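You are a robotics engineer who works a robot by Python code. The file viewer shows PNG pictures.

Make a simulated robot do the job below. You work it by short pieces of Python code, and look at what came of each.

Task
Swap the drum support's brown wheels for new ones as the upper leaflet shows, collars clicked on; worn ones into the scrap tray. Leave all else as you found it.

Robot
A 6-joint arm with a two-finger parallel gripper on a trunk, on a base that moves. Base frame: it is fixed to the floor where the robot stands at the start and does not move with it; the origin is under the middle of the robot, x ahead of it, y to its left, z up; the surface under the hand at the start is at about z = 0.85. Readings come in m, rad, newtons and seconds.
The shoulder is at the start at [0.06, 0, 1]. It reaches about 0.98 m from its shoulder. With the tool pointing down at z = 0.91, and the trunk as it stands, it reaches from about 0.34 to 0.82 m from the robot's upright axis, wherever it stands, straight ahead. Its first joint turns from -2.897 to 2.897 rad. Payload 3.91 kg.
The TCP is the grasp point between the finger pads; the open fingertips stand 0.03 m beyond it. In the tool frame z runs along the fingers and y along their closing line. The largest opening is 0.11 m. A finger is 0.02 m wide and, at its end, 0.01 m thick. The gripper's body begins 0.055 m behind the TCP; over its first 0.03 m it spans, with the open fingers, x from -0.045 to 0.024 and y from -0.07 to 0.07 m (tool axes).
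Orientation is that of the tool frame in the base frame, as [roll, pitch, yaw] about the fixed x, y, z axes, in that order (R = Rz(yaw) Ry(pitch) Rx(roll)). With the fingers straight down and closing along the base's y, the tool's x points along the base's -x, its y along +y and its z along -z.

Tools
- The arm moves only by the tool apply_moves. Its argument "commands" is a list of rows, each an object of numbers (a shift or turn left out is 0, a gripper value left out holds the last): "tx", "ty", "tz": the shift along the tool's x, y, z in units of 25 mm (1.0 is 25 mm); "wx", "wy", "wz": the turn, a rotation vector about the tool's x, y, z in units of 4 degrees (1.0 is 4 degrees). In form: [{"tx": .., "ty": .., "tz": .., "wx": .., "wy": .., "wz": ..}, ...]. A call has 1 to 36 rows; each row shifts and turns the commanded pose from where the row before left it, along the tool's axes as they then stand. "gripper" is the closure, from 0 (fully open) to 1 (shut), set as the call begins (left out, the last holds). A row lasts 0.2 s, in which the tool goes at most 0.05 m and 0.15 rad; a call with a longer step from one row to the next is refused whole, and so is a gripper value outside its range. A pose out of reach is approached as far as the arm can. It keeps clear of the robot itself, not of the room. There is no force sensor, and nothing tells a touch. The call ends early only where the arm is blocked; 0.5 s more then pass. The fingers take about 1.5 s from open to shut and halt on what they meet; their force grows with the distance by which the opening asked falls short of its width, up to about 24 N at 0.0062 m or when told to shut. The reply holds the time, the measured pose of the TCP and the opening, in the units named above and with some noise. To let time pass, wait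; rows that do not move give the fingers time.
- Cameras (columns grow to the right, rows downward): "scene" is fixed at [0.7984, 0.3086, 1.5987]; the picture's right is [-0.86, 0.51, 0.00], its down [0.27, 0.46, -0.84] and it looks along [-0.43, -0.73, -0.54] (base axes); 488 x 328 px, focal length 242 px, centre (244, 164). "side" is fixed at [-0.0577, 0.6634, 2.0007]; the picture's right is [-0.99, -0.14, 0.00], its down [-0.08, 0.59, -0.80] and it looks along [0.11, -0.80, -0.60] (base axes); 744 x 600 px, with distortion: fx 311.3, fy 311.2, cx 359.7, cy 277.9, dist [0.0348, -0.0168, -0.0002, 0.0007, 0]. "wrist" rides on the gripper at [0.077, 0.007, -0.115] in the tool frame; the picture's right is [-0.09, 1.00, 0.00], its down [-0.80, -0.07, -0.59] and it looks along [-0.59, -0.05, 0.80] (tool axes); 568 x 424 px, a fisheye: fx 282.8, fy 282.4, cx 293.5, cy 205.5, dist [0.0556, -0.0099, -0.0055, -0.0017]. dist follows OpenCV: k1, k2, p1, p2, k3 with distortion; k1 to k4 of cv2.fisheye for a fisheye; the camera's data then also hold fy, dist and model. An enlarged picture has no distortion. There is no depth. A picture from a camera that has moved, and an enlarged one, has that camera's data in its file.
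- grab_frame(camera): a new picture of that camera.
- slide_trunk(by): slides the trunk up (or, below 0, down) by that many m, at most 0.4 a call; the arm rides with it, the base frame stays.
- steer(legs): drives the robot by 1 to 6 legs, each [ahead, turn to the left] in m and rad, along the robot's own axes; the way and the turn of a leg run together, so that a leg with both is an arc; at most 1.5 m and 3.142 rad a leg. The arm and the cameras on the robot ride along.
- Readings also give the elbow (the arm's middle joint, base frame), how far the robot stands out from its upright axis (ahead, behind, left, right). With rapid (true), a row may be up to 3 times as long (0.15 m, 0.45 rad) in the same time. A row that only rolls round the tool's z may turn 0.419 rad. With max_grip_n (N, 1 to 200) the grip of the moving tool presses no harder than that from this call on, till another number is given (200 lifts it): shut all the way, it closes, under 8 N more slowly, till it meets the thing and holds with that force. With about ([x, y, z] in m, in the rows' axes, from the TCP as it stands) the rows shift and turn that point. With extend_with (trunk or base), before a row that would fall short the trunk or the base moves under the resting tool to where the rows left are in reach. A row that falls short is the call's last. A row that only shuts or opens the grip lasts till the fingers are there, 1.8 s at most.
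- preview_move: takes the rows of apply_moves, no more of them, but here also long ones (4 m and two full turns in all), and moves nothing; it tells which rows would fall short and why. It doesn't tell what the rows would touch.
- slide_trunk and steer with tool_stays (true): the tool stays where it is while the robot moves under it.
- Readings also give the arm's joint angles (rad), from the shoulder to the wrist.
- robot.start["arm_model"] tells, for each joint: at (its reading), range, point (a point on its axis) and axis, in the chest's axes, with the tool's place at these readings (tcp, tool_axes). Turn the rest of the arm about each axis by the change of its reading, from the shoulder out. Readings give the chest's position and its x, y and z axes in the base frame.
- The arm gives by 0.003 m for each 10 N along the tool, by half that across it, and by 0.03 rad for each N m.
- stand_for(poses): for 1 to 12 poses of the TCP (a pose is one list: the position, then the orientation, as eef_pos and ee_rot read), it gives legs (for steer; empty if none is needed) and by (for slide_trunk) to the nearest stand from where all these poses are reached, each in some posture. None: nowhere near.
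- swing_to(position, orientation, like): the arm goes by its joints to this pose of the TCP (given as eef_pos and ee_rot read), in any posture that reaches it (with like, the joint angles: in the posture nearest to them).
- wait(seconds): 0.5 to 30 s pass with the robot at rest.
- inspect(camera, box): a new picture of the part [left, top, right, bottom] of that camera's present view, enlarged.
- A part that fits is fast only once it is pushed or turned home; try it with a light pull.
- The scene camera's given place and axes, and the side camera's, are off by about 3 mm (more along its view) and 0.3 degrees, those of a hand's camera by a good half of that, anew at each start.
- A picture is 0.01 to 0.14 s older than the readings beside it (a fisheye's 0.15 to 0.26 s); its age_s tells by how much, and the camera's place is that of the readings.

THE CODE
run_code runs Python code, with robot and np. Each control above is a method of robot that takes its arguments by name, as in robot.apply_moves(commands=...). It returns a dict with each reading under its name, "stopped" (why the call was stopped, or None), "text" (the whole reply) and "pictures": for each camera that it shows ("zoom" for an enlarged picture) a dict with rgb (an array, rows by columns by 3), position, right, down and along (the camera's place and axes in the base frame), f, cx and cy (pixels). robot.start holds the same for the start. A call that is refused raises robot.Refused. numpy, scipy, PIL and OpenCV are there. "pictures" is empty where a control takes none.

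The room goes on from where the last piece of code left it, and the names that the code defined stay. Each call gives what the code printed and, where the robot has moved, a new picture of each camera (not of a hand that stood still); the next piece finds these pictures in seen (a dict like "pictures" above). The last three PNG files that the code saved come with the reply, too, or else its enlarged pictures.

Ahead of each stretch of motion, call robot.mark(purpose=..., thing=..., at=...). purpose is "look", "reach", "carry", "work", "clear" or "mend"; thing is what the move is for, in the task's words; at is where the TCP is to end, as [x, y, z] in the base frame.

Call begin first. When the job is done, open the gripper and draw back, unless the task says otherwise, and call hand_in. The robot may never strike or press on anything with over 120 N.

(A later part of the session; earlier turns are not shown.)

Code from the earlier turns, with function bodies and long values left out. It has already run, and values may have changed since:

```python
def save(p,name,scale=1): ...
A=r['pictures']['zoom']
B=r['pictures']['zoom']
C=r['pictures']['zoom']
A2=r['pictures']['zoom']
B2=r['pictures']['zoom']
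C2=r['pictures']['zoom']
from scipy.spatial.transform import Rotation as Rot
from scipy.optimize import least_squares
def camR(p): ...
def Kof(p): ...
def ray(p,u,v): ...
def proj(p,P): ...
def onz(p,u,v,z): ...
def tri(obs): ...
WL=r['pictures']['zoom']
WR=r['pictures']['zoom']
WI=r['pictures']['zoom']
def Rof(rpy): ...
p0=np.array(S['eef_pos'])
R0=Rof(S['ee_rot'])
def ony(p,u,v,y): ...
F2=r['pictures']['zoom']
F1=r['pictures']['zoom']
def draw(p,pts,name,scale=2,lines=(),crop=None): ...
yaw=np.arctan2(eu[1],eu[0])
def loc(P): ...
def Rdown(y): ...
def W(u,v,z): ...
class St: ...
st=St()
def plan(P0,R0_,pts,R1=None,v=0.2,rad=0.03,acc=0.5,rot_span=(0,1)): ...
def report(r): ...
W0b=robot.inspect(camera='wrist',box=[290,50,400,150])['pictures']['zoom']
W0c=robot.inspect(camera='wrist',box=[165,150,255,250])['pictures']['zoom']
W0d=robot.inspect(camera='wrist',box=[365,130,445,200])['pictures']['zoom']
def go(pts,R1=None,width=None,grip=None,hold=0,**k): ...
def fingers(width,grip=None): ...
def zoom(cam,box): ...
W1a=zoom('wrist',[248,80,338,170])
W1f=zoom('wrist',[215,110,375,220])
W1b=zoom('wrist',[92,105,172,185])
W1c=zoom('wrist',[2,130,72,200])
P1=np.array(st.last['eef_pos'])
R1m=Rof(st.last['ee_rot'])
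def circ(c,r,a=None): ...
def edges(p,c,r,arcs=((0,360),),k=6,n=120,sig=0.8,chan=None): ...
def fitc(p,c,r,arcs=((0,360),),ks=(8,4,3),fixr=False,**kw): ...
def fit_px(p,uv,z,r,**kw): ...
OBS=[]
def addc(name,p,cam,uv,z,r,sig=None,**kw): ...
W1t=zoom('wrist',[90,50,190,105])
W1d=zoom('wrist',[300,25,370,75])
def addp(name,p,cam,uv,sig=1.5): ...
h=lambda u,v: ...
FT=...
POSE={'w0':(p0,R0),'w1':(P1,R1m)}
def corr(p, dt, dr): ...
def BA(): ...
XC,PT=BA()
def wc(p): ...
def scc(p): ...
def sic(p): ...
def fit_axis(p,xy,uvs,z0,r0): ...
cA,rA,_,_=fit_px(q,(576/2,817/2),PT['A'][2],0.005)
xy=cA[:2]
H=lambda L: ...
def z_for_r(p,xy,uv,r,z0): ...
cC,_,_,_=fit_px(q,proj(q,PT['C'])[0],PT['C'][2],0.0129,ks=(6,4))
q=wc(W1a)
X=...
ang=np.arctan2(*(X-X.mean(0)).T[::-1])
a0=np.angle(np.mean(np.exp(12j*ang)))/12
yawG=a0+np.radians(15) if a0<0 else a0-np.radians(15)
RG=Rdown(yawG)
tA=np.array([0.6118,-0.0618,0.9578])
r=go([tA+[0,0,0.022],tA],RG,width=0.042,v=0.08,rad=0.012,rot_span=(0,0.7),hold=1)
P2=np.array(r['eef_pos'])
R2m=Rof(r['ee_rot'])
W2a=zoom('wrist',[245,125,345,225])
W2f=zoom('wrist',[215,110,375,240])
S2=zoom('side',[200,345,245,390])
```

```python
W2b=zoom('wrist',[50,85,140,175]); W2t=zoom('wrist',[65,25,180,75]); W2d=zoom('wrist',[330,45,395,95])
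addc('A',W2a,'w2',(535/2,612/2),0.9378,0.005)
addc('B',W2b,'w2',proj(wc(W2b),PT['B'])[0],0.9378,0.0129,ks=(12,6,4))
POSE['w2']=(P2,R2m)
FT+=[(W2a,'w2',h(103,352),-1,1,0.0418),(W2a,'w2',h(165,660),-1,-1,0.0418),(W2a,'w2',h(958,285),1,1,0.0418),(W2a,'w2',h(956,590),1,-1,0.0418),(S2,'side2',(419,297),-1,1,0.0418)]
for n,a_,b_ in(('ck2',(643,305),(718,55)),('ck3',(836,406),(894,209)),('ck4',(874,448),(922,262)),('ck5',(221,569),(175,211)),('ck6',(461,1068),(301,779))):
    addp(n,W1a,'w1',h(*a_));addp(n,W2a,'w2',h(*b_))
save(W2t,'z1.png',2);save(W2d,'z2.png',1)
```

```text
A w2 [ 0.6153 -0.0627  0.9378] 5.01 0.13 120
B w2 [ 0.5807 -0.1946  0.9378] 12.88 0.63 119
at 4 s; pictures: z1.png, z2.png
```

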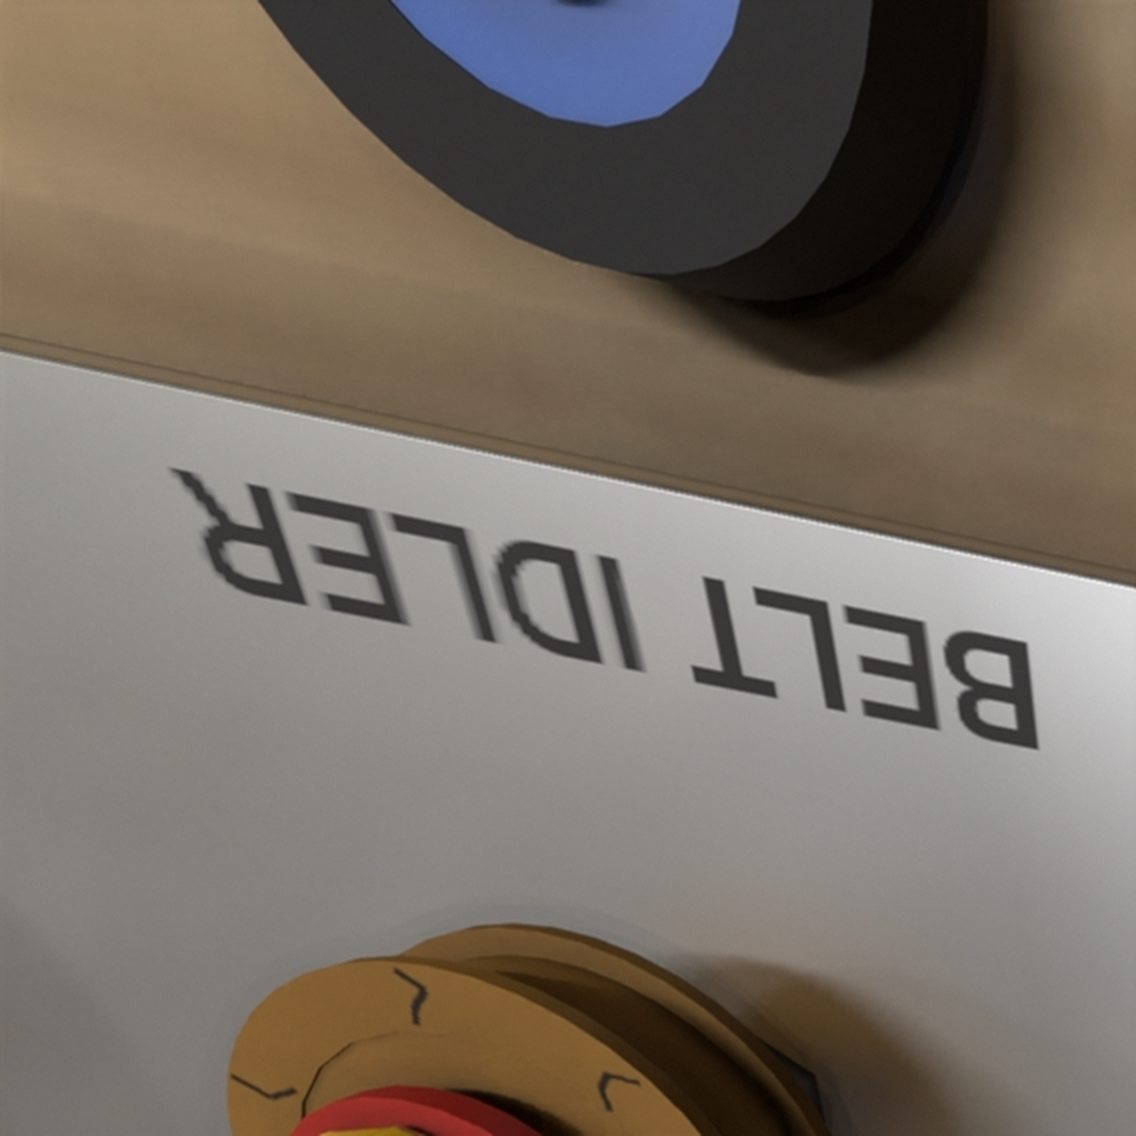

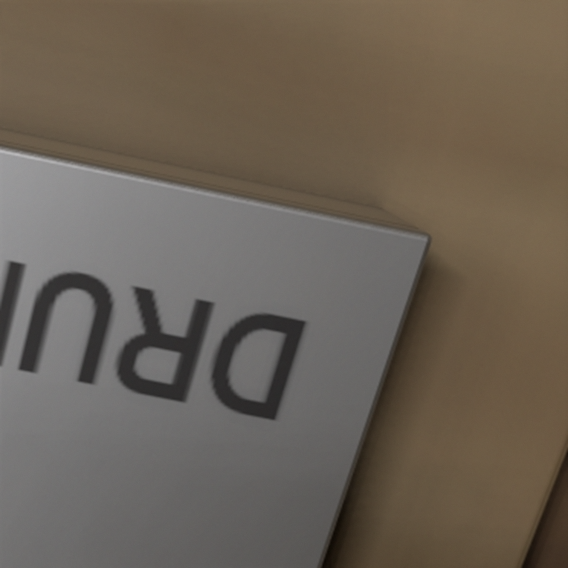

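```python
addp('tB1',W2t,'w2',h(1028,641));addp('tB2',W2t,'w2',h(1039,749));addp('pcA',W2d,'w2',(430,236))
addp('tT',W2t,'w2',h(692,681));addp('tT',W1t,'w1',h(664,677));addp('tT',WR,'w0',h(109,645))
addp('tA1',W2d,'w2',(305,321));addp('tA1',W1d,'w1',(320,257));addp('tA1',A2,'scene',h(605,505))
addp('tA2',W2d,'w2',(276,420));addp('tA2',W1d,'w1',(318,347));addp('tA2',A2,'scene',h(574,512))
def posecorr(p,c,dt,dr):
    Pp=POSE[c][0];Rm=Rot.from_rotvec(dr).as_matrix();q=dict(p)
    q['position']=Pp+dt+Rm@(np.array(p['position'])-Pp); q['right'],q['down'],q['along']=camR(p)@Rm.T; return q
def BA(verbose=True,srot=0.001):
    names=sorted({o[0] for o in OBS if sum(k[0]==o[0] for k in OBS)>1}); ws=sorted({o[2] for o in OBS if o[2][0]=='w'})
    x0=[np.zeros(18),[0.0095,-0.0095,0.028,0.0],np.zeros(6*len(ws))]+[tri([(o[1],*o[3]) for o in OBS if o[0]==n])[0] for n in names]
    x0=np.concatenate(x0); o3=22+6*len(ws); lab=[]
    def cam(p,c,x):
        i={'sc':0,'si':6}.get(c[:2],12); return corr(p,x[i:i+3],x[i+3:i+6])
    def f(x,L=None):
        r=[x[0:3]/[.003,.003,.005],x[3:6]/.005,x[6:9]/[.003,.003,.005],x[9:12]/.005,x[12:15]/[.0017,.0017,.0025],x[15:18]/.003,
           [(x[18]+x[19])/0.0002,(x[20]-0.03)/0.003,x[21]/0.001]]
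        for j in range(len(ws)): r+= [x[22+6*j:25+6*j]/0.0002,x[25+6*j:28+6*j]/srot]
        for n,p,c,uv,s in OBS:
            if n not in names: continue
            q=cam(p,c,x)
            if c[0]=='w': j=ws.index(c); q=posecorr(q,c,x[22+6*j:25+6*j],x[25+6*j:28+6*j])
            i=o3+3*names.index(n); r.append((proj(q,x[i:i+3])[0]-uv)/s)
            if L is not None and np.abs(r[-1]).max()>2: L.append((n,c,np.round(r[-1]*s,1)))
        for p,c,uv,sd,nf,w in FT:
            Pp,Rp=POSE[c if c[0]=='w' else 'w'+c[-1]]
            X=Pp+Rp@np.array([x[18] if nf>0 else x[19],sd*(w/2+x[21]),x[20]])
            r.append((proj(cam(p,c,x),X)[0]-uv)/(2.0))
            if L is not None and np.abs(r[-1]).max()>1.5: L.append(('ft',c,sd,nf,np.round(r[-1]*2,1)))
        return np.concatenate([np.ravel(a) for a in r])
    s=least_squares(f,x0,x_scale=1e-3,loss='soft_l1'); cov=np.linalg.inv(s.jac.T@s.jac); sd=np.sqrt(np.diag(cov))
    x=s.x; f(x,lab); print('cost',s.cost,'n',len(s.fun),lab)
    for n,i in(('scene',0),('side',6),('wrist',12)): print(n,np.round(x[i:i+6]*1e3,2),np.round(sd[i:i+6]*1e3,2))
    print('finger',np.round(x[18:22]*1e3,2),np.round(sd[18:22]*1e3,2))
    for j,w in enumerate(ws): print(w,np.round(x[22+6*j:28+6*j]*1e3,2))
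    PT={n:x[o3+3*i:o3+3*i+3] for i,n in enumerate(names)}
    for i,n in enumerate(names):
        k=o3+3*i+2
        print(n,PT[n],np.round(sd[o3+3*i:o3+3*i+3]*1e3,2),'z+tip',round(PT[n][2]+x[20],4),round(1e3*np.sqrt(cov[k,k]+cov[20,20]+2*cov[k,20]),2))
    return x,PT
XC,PT=BA()
for p,(Pp,Rp) in ((WL,POSE['w0']),(W1a,POSE['w1']),(W2a,POSE['w2'])): print(Rp.T@(np.array(p['position'])-Pp),(Rp.T@camR(p).T).ravel())
```

```text
cost 50.00086083497554 n 201 [('ft', 'w0', -1, 1, array([ 3.6, -1. ])), ('ft', 'w0', -1, -1, array([ 0. , -8.8])), ('ft', 'w1', -1, 1, array([-2.6,  5.3])), ('ft', 'w1', -1, -1, array([-4.3,  0.5])), ('ft', 'w1', 1, 1, array([-5.2,  6.3])), ('ft', 'w1', 1, -1, array([-3. ,  5.1])), ('ft', 'w2', 1, 1, array([ 4.3, -1.2])), ('ft', 'w2', 1, -1, array([6.5, 6.5])), ('ft', 'side2', -1, 1, array([ 5.8, -5. ]))]
scene [ 1.36  0.84 -3.44 -2.23 -2.73  0.63] [2.19 2.41 2.42 2.63 2.22 2.48]
side [-0.44 -1.03  2.68 -1.66 -0.08  1.13] [2.63 2.72 3.09 2.03 1.88 1.9 ]
wrist [ 0.06 -0.49  0.11 -2.77  1.55  2.78] [0.35 1.02 1.45 2.42 1.74 1.58]
finger [ 9.09 -9.12 28.97  0.45] [0.15 0.15 1.7  0.24]
w0 [-0.06  0.04 -0.07  0.31  0.5  -0.01]
w1 [ 0.37 -0.67  0.91 -2.26 -0.    0.82]
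w2 [-0.76  0.04 -0.06  0.14  0.07 -0.21]
A [ 0.6126 -0.0626  0.9393] [0.72 0.23 1.81] z+tip 0.9682 0.94
B [ 0.5788 -0.1931  0.9391] [0.62 0.68 1.91] z+tip 0.9681 0.99
C [ 0.5449 -0.3242  0.9391] [0.64 0.99 2.  ] z+tip 0.968 1.04
N1 [ 0.477  -0.1578  0.8866] [0.57 0.34 1.83] z+tip 0.9156 0.86
N2 [ 0.4909 -0.0554  0.887 ] [0.7  0.66 2.01] z+tip 0.916 1.3
NI [ 0.3198 -0.281   0.8866] [0.54 0.59 2.12] z+tip 0.9156 1.24
ck1 [ 0.5245 -0.3065  0.9184] [0.69 0.74 1.94] z+tip 0.9473 0.97
ck2 [ 0.5933 -0.0519  0.9181] [0.87 0.25 2.43] z+tip 0.9471 1.87
ck3 [ 0.6024 -0.0432  0.9177] [0.92 0.26 2.36] z+tip 0.9466 1.77
ck4 [ 0.6054 -0.0418  0.9179] [0.93 0.27 2.35] z+tip 0.9469 1.76
ck5 [ 0.5993 -0.0804  0.9184] [0.94 0.42 2.53] z+tip 0.9474 1.99
ck6 [ 0.6353 -0.0785  0.918 ] [1.32 0.44 2.59] z+tip 0.947 2.05
pcA [0.5644 0.0008 0.8762] [0.7  0.36 1.94] z+tip 0.9052 1.14
pcC [ 0.4715 -0.3565  0.8761] [0.72 1.41 2.2 ] z+tip 0.9051 1.37
tA1 [ 0.5702 -0.0087  0.875 ] [0.71 0.37 2.09] z+tip 0.904 1.37
tA2 [ 0.5777 -0.0108  0.8758] [0.73 0.36 2.09] z+tip 0.9048 1.37
tB1 [ 0.5351 -0.1396  0.8763] [0.64 0.52 2.05] z+tip 0.9052 1.25
tB2 [ 0.5444 -0.1419  0.8769] [0.65 0.56 2.09] z+tip 0.9059 1.31
tD1 [ 0.5022 -0.2698  0.8771] [0.67 0.61 1.94] z+tip 0.9061 0.98
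tD2 [ 0.5098 -0.2724  0.8768] [0.68 0.6  1.94] z+tip 0.9058 0.99
tT [ 0.5355 -0.1759  0.8777] [0.64 0.69 2.09] z+tip 0.9067 1.3
[ 0.0766  0.0074 -0.1152] [-0.0887 -0.8009 -0.5923  0.9962 -0.0715 -0.0525 -0.0003 -0.5945  0.804 ]
[ 0.0771  0.0081 -0.1141] [-0.0875 -0.801  -0.5923  0.9961 -0.0705 -0.0518 -0.0002 -0.5945  0.8041]
[ 0.0753  0.0072 -0.1131] [-0.0867 -0.8021 -0.5909  0.9962 -0.0687 -0.0531  0.002  -0.5931  0.8051]
at 4 s; pictures: none, as the robot has not moved
```

```python
MP=np.array([0.0766,0.0074,-0.1148]); MR=Rot.from_matrix([(Rp.T@camR(p).T) for p,(Pp,Rp) in ((WL,POSE['w0']),(W1a,POSE['w1']),(W2a,POSE['w2']))]).mean().as_matrix()
def mount(p,pose):
    Pp,Rp=pose;q=dict(p);q['position']=Pp+Rp@MP;q['right'],q['down'],q['along']=(Rp@MR).T;return q
OBS=[(n,mount(p,POSE[c]) if c[0]=='w' else p,c,uv,s) for n,p,c,uv,s in OBS]
FT=[(mount(f[0],POSE[f[1]]) if f[1][0]=='w' else f[0],)+f[1:] for f in FT]
XC,PT=BA()
```

```text
cost 28.53263454536244 n 201 [('ft', 'w0', -1, -1, array([-0.5, -6.2])), ('ft', 'w1', -1, -1, array([-0.3, -3.7])), ('ft', 'w2', 1, -1, array([2. , 5.8])), ('ft', 'side2', -1, 1, array([ 6.6, -2.2]))]
scene [ 1.21 -0.07 -1.2  -1.08 -3.57  0.51] [2.15 2.25 2.05 2.47 2.16 2.33]
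side [-0.96 -1.56  4.52 -0.49 -0.61 -1.04] [2.71 2.86 2.78 2.06 1.94 1.74]
wrist [-0.3  -0.81 -0.12 -1.31 -0.64  0.49] [0.3  1.   1.41 1.98 1.61 1.32]
finger [ 9.23 -9.23 29.47  0.62] [0.14 0.14 1.68 0.16]
w0 [-0.01  0.04 -0.01  0.32  0.07 -0.1 ]
w1 [-0.07  0.01  1.64 -0.52  0.45  0.35]
w2 [ 0.04 -0.2  -0.2  -0.07 -0.18  0.28]
A [ 0.6121 -0.0626  0.9408] [0.46 0.22 1.78] z+tip 0.9703 0.81
B [ 0.5782 -0.1929  0.9402] [0.4  0.66 1.88] z+tip 0.9697 0.89
C [ 0.5442 -0.3237  0.9397] [0.49 0.96 1.97] z+tip 0.9692 0.96
N1 [ 0.4765 -0.1575  0.8874] [0.4  0.33 1.77] z+tip 0.9169 0.68
N2 [ 0.4908 -0.0552  0.8883] [0.54 0.64 1.97] z+tip 0.9178 1.19
NI [ 0.3198 -0.2803  0.8872] [0.48 0.57 2.08] z+tip 0.9166 1.16
ck1 [ 0.5238 -0.3058  0.9191] [0.54 0.68 1.88] z+tip 0.9486 0.85
ck2 [ 0.5928 -0.0517  0.9198] [0.66 0.24 2.37] z+tip 0.9493 1.75
ck3 [ 0.602  -0.043   0.9195] [0.71 0.25 2.32] z+tip 0.949 1.68
ck4 [ 0.6049 -0.0416  0.9198] [0.73 0.25 2.31] z+tip 0.9493 1.66
ck5 [ 0.5989 -0.0802  0.92  ] [0.76 0.42 2.48] z+tip 0.9494 1.89
ck6 [ 0.6346 -0.0783  0.92  ] [1.15 0.43 2.52] z+tip 0.9495 1.93
pcA [0.5641 0.0011 0.8783] [0.4  0.33 1.89] z+tip 0.9077 0.99
pcC [ 0.4709 -0.3558  0.8766] [0.61 1.39 2.15] z+tip 0.9061 1.28
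tA1 [ 0.5698 -0.0084  0.8772] [0.42 0.34 2.05] z+tip 0.9067 1.25
tA2 [ 0.5773 -0.0105  0.878 ] [0.44 0.34 2.05] z+tip 0.9075 1.25
tB1 [ 0.5347 -0.1393  0.8772] [0.42 0.52 2.  ] z+tip 0.9067 1.12
tB2 [ 0.544  -0.1416  0.8778] [0.42 0.56 2.03] z+tip 0.9073 1.18
tD1 [ 0.5016 -0.2691  0.8779] [0.52 0.57 1.88] z+tip 0.9074 0.85
tD2 [ 0.5092 -0.2717  0.8776] [0.52 0.56 1.89] z+tip 0.9071 0.86
tT [ 0.5351 -0.1756  0.8786] [0.42 0.66 2.02] z+tip 0.908 1.16
at 4 s; pictures: none, as the robot has not moved
```

```python
POSE['w1']=(P1+np.array([0,0,0.002]),R1m)
OBS=[(n,mount(p,POSE[c]) if c[0]=='w' else p,c,uv,s) for n,p,c,uv,s in OBS]
FT=[(mount(f[0],POSE[f[1]]) if f[1][0]=='w' else f[0],)+f[1:] for f in FT]
XC,PT=BA()
def wcam(p,pose): return wc(mount(p,pose))
q=wcam(W2a,POSE['w2'])
cor=H([(441,382),(583,374),(711,432),(790,537),(795,656),(733,757),(623,822),(491,829),(370,786),(289,692),(271,577),(326,459)])
for z in (0.939,0.940,0.941,0.942):
    X=np.array([onz(q,u,v,z)[:2] for u,v in cor]); print(z,X.mean(0),np.linalg.norm(X-X.mean(0),axis=1).mean()*1e3, fit_px(q,(535/2,612/2),z,0.005)[:2])
```

```text
cost 20.100986527537977 n 201 [('ft', 'w0', -1, -1, array([-0.6, -5.9])), ('ft', 'w1', -1, -1, array([-0.3, -3.6])), ('ft', 'w2', 1, -1, array([1.9, 5.9])), ('ft', 'side2', -1, 1, array([ 6.8, -2.1]))]
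scene [ 1.02 -0.2  -1.78 -1.13 -3.78  0.3 ] [2.12 2.24 2.01 2.47 2.14 2.29]
side [-0.96 -1.39  4.08 -0.62 -0.7  -1.22] [2.71 2.79 2.76 2.02 1.94 1.71]
wrist [-0.36 -0.86 -0.05 -1.11 -0.95  0.16] [0.3  1.01 1.41 1.92 1.6  1.28]
finger [ 9.23 -9.23 29.47  0.61] [0.14 0.14 1.68 0.16]
w0 [-0.02  0.03 -0.    0.21  0.05 -0.15]
w1 [-0.09  0.04  0.03 -0.27  0.25  0.41]
w2 [ 0.06 -0.2   0.01 -0.13 -0.07  0.2 ]
A [ 0.6123 -0.0626  0.9408] [0.45 0.22 1.77] z+tip 0.9702 0.78
B [ 0.5782 -0.1931  0.9402] [0.4  0.64 1.86] z+tip 0.9697 0.86
C [ 0.5442 -0.3237  0.9398] [0.49 0.95 1.96] z+tip 0.9692 0.94
N1 [ 0.4765 -0.1575  0.8875] [0.4  0.32 1.77] z+tip 0.917 0.66
N2 [ 0.4909 -0.0552  0.8883] [0.54 0.64 1.96] z+tip 0.9177 1.18
NI [ 0.3199 -0.2802  0.8873] [0.47 0.55 2.08] z+tip 0.9168 1.14
ck1 [ 0.5238 -0.3057  0.9192] [0.53 0.67 1.88] z+tip 0.9486 0.83
ck2 [ 0.593  -0.0517  0.9197] [0.66 0.24 2.36] z+tip 0.9491 1.74
ck3 [ 0.6022 -0.043   0.9193] [0.7  0.25 2.31] z+tip 0.9488 1.66
ck4 [ 0.6051 -0.0416  0.9196] [0.72 0.25 2.29] z+tip 0.9491 1.64
ck5 [ 0.5991 -0.0802  0.9198] [0.76 0.42 2.48] z+tip 0.9493 1.89
ck6 [ 0.635  -0.0784  0.9197] [1.15 0.43 2.53] z+tip 0.9492 1.94
pcA [0.5642 0.0012 0.8782] [0.4  0.32 1.87] z+tip 0.9077 0.97
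pcC [ 0.4709 -0.3559  0.8766] [0.61 1.39 2.14] z+tip 0.906 1.27
tA1 [ 0.5699 -0.0083  0.877 ] [0.42 0.33 2.02] z+tip 0.9065 1.21
tA2 [ 0.5775 -0.0104  0.8779] [0.43 0.33 2.02] z+tip 0.9074 1.21
tB1 [ 0.5347 -0.1393  0.8772] [0.41 0.52 1.99] z+tip 0.9067 1.11
tB2 [ 0.5441 -0.1416  0.8778] [0.41 0.56 2.03] z+tip 0.9073 1.18
tD1 [ 0.5017 -0.2691  0.8779] [0.52 0.56 1.88] z+tip 0.9074 0.83
tD2 [ 0.5092 -0.2717  0.8777] [0.52 0.56 1.88] z+tip 0.9071 0.84
tT [ 0.5351 -0.1756  0.8786] [0.42 0.66 2.01] z+tip 0.9081 1.15
0.939 [ 0.6133 -0.0624] 13.193888540043973 (array([ 0.6133, -0.0625,  0.939 ]), np.float64(0.005004092171893561))
0.94 [ 0.6127 -0.0623] 13.094293258297816 (array([ 0.6127, -0.0624,  0.94  ]), np.float64(0.004966318326033936))
0.941 [ 0.6121 -0.0623] 12.994697976551658 (array([ 0.6121, -0.0623,  0.941 ]), np.float64(0.004928544475297749))
0.942 [ 0.6115 -0.0622] 12.895102694805482 (array([ 0.6115, -0.0623,  0.942 ]), np.float64(0.004890770621081725))
at 4 s; pictures: none, as the robot has not moved
```

```python
AX={'A':np.array([0.6124,-0.0624]),'B':np.array([0.5782,-0.1931]),'C':np.array([0.5441,-0.3237])}
ZT=0.9405; TIP=0.0295; SAG=0.0005
def P3(xy,z): return np.array([xy[0],xy[1],z])
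zC=ZT-0.0115+TIP+SAG
print(zC)
r=go([P3(AX['A'],zC)],width=0.033,v=0.02)
r=fingers(0.0)
def pose(r=None):
    r=r or st.last; return np.array(r['eef_pos']),Rof(r['ee_rot'])
def wz(box): return wcam(zoom('wrist',box),pose())
G1=wz([245,125,345,225]); save(G1,'z1.png',2)
print(fit_px(G1,(535/2,605/2),ZT,0.005))
save(zoom('side',[205,352,240,387]),'z2.png')
```

```text
0.959
t 4.8 pos [ 0.614  -0.0628  0.9586] err mm [ 1.6 -0.4 -0.4] rot err mrad [ 0.6 -2.  -2.4] w 0.0329 stopped None chest z 0.9987
t 10.0 pos [ 0.6122 -0.0627  0.9579] err mm [-0.2 -0.3 -1.1] rot err mrad [ 6.6  1.1 -2.4] w 0.0256 stopped None chest z 0.9987
(array([ 0.6131, -0.0631,  0.9405]), np.float64(0.004943900973671685), 0.14, 120)
at 12 s; pictures: scene, wrist, side, z1.png, z2.png
```

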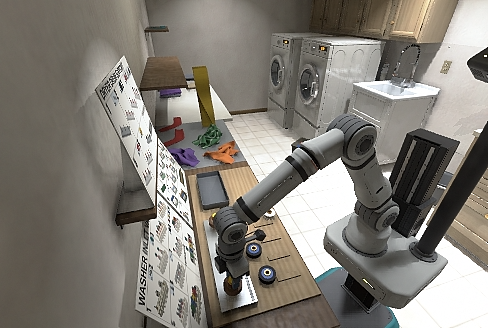

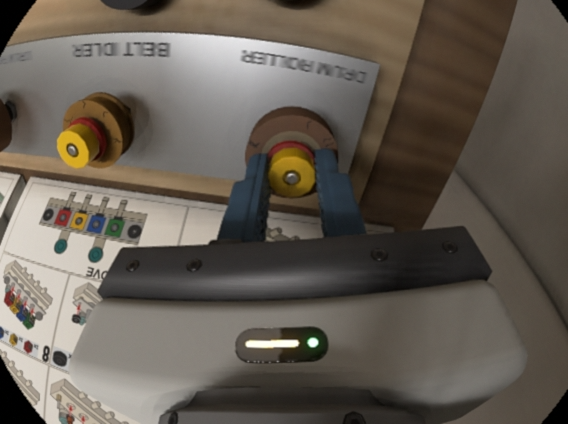

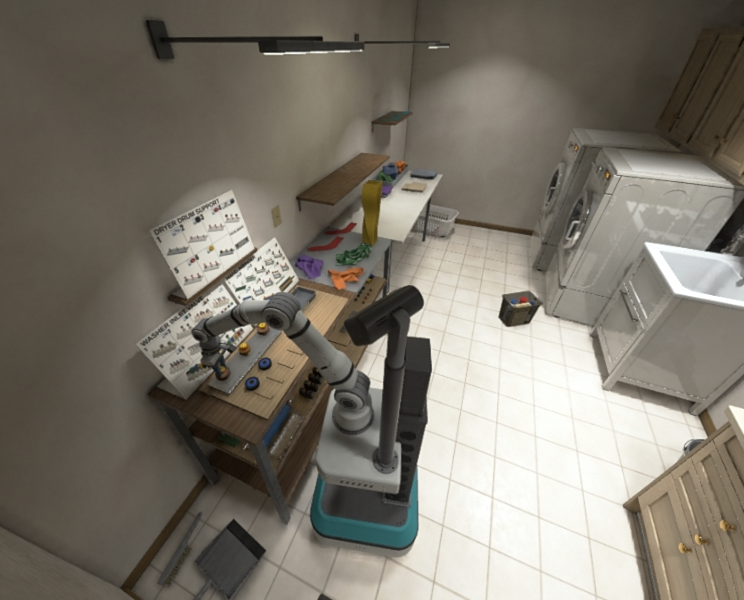

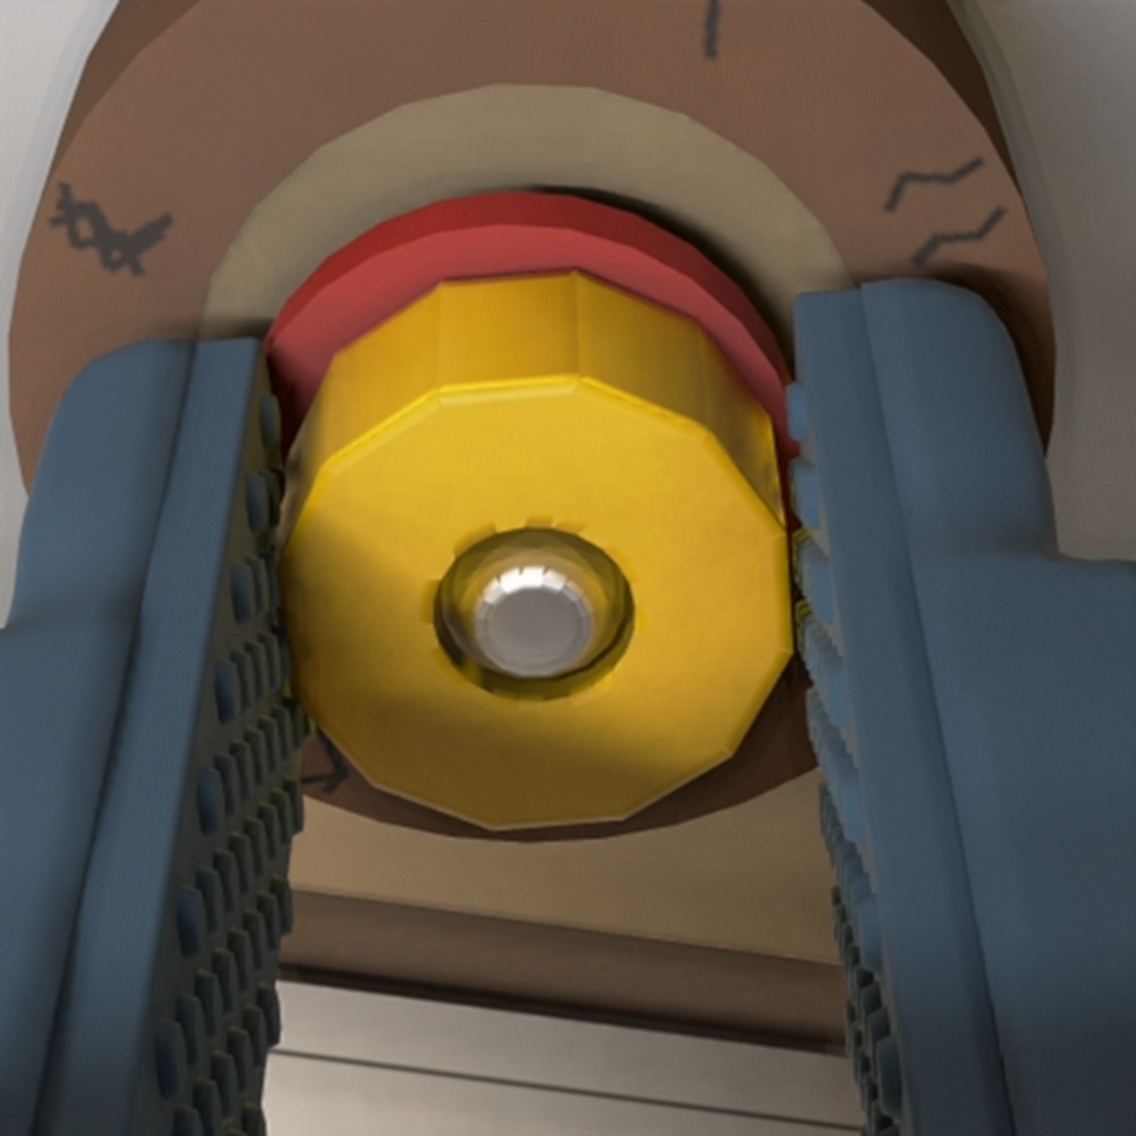

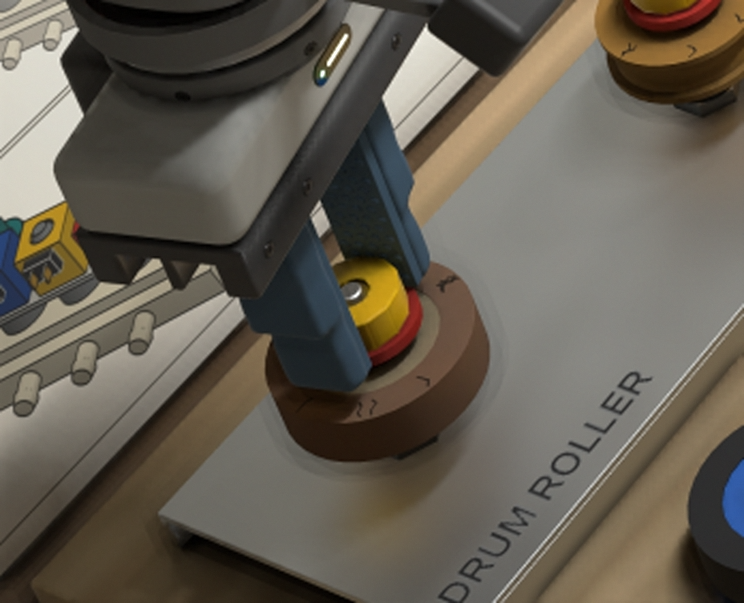

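```python
r=robot.wait(seconds=0.5); report(r); print(r['joint angles'])
G1=wz([245,125,345,225]); save(G1,'z1.png',2)
def tool(X,r=None):
    Pp,Rp=pose(r); return Rp.T@(np.array(X)-Pp)
def ontool(p,uv,z):
    Pp,Rp=pose(); o,d=ray(p,*uv); o=Rp.T@(o-Pp); d=Rp.T@d; return o+d*(z-o[2])/d[2]
c=fit_px(G1,(535/2,605/2),ZT,0.005); print(c,tool(c[0])*1e3)
print(ontool(G1,h(260,338),TIP)*1e3,ontool(G1,h(797,294),TIP)*1e3)
```

```text
t 14.5 pos [ 0.6123 -0.0627  0.9579] err mm [-0.1 -0.3 -1.1] rot err mrad [ 6.6  1.1 -2.4] w 0.0256 stopped None chest z 0.9987
[0.115, 0.501, 0.0, 1.644, 0.005, 0.998, -0.124]
(array([ 0.6132, -0.0631,  0.9405]), np.float64(0.004944472760687356), 0.14, 120) [-0.8974 -0.5339 17.396 ]
[  9.2586 -13.538   29.5   ] [ 9.304  13.5612 29.5   ]
at 15 s; pictures: scene, wrist, side, z1.png
```

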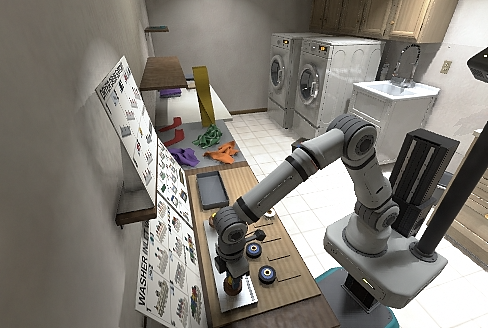

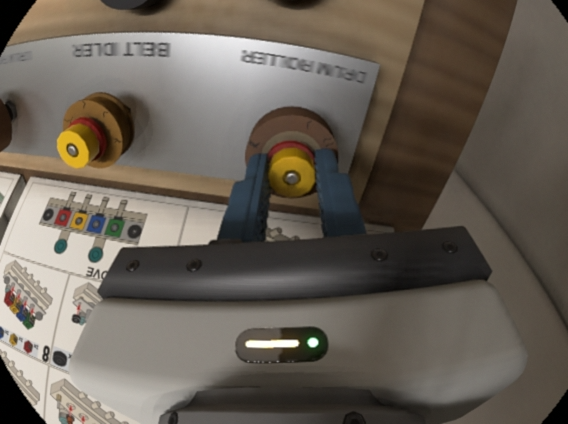

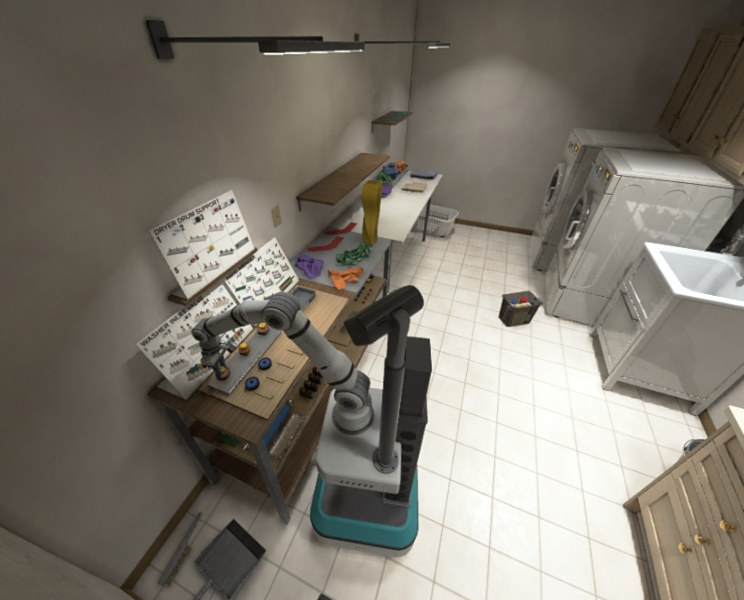

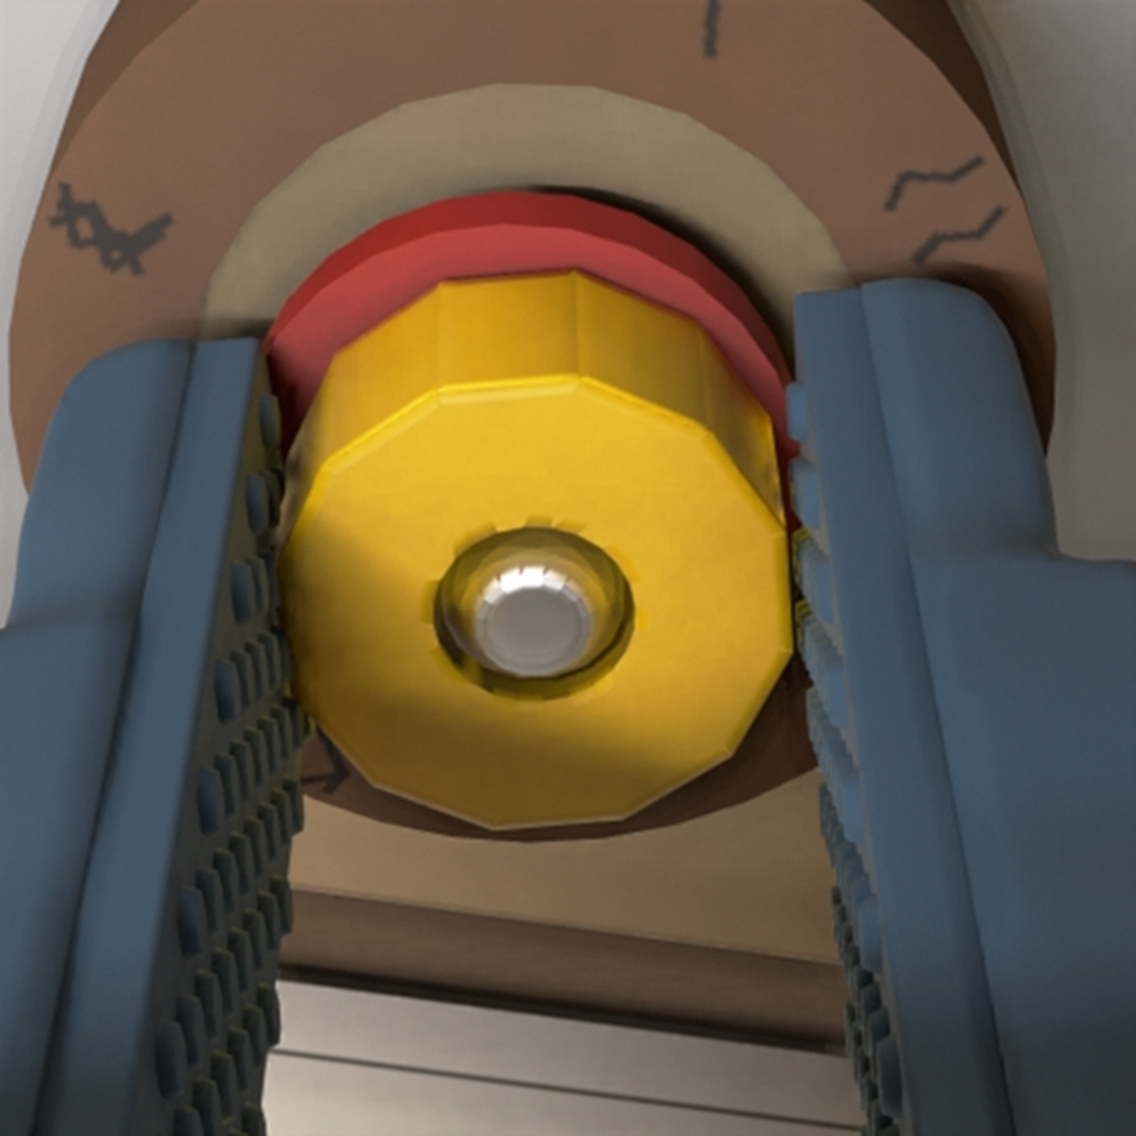

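```python
raw=zoom('wrist',[245,125,345,225]); rawb=zoom('wrist',[50,85,140,175]); rawd=zoom('wrist',[330,45,395,95])
Pp,Rp=pose(); print(Rp.T@(np.array(raw['position'])-Pp),Rot.from_matrix(camR(raw).T@(Rp@MR).T).as_rotvec()*1e3)
for nm,p,ps,pb in(('w1',W1a,POSE['w1'],W1b),('w2',W2a,POSE['w2'],W2b),('now',raw,pose(),rawb)):
    for lab,f in(('given',lambda p:wc(p)),('mount',lambda p:wcam(p,ps))):
        q=f(p); c=fitc(q,P3(AX['A'],ZT),0.005,ks=(25,12,5,3)); q2=f(pb); c2=fitc(q2,P3(AX['B'],ZT),0.0129,ks=(25,12,5,4))
        print(nm,lab,c[0],round(c[1]*1e3,3),c2[0],round(c2[1]*1e3,3))
```

```text
[ 0.0763  0.0078 -0.1148] [-2.7101  0.2556  0.4712]
w1 given [ 0.6113 -0.0614  0.9405] 4.87 [ 0.5775 -0.1893  0.9405] 12.463
w1 mount [ 0.6125 -0.0626  0.9405] 4.947 [ 0.5782 -0.1927  0.9405] 12.668
w2 given [ 0.6125 -0.0626  0.9405] 4.881 [ 0.5788 -0.1913  0.9405] 12.554
w2 mount [ 0.6124 -0.0624  0.9405] 4.947 [ 0.578  -0.1925  0.9405] 12.693
now given [ 0.6135 -0.0631  0.9405] 4.944 [ 0.5793 -0.1936  0.9405] 12.729
now mount [ 0.6132 -0.0631  0.9405] 4.945 [ 0.5789 -0.1933  0.9405] 12.677
at 18 s; pictures: 056_zoom.png, 057_zoom.png, 058_zoom.png
```

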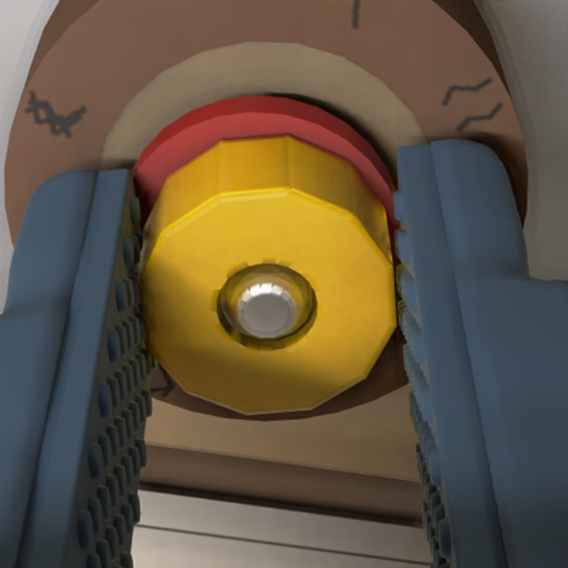

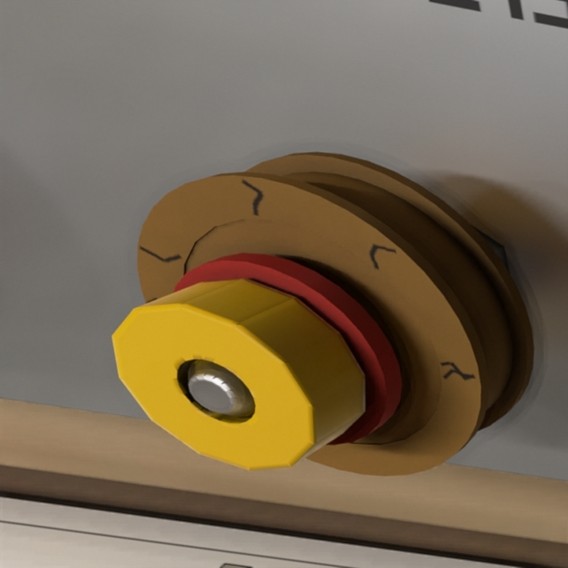

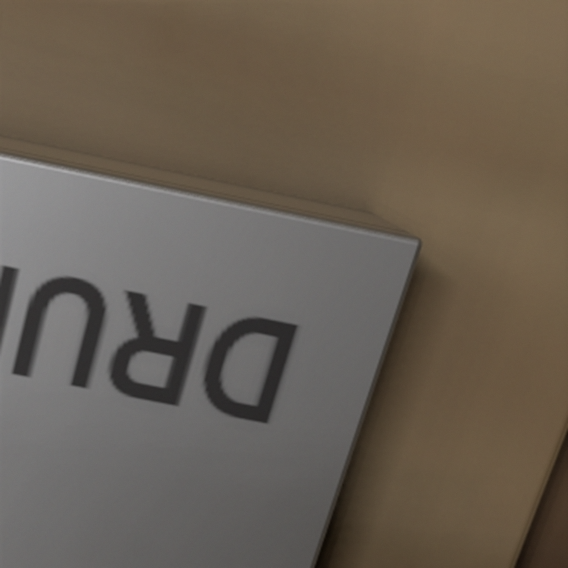

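```python
mid=(AX['A']+AX['C'])/2; ev=(AX['A']-AX['C'])/np.linalg.norm(AX['A']-AX['C']); eu=np.array([ev[1],-ev[0]])
w0b=wcam(W0b,POSE['w0']); wi=wcam(WI,POSE['w0']); w0d=wcam(W0d,POSE['w0'])
SS=zoom('side',[245,350,305,410]); SC=zoom('scene',[245,215,310,290])
save(SS,'z1.png',2); save(SC,'z2.png',2)
robot.mark(purpose='work',thing='left collar',at=P3(AX['A'],zC+0.028).tolist())
r=go([P3(AX['A']+[0.0003,-0.0003],zC+0.028)],v=0.035,hold=1)
G2=wz([235,105,355,225]); save(G2,'z3.png',2)
```

```text
t 21.8 pos [ 0.6143 -0.0636  0.9853] err mm [ 1.6 -0.9 -1.7] rot err mrad [-0.6  1.  -2.4] w 0.0246 stopped None chest z 0.9988
at 22 s; pictures: scene, wrist, side, z1.png, z2.png, z3.png
```

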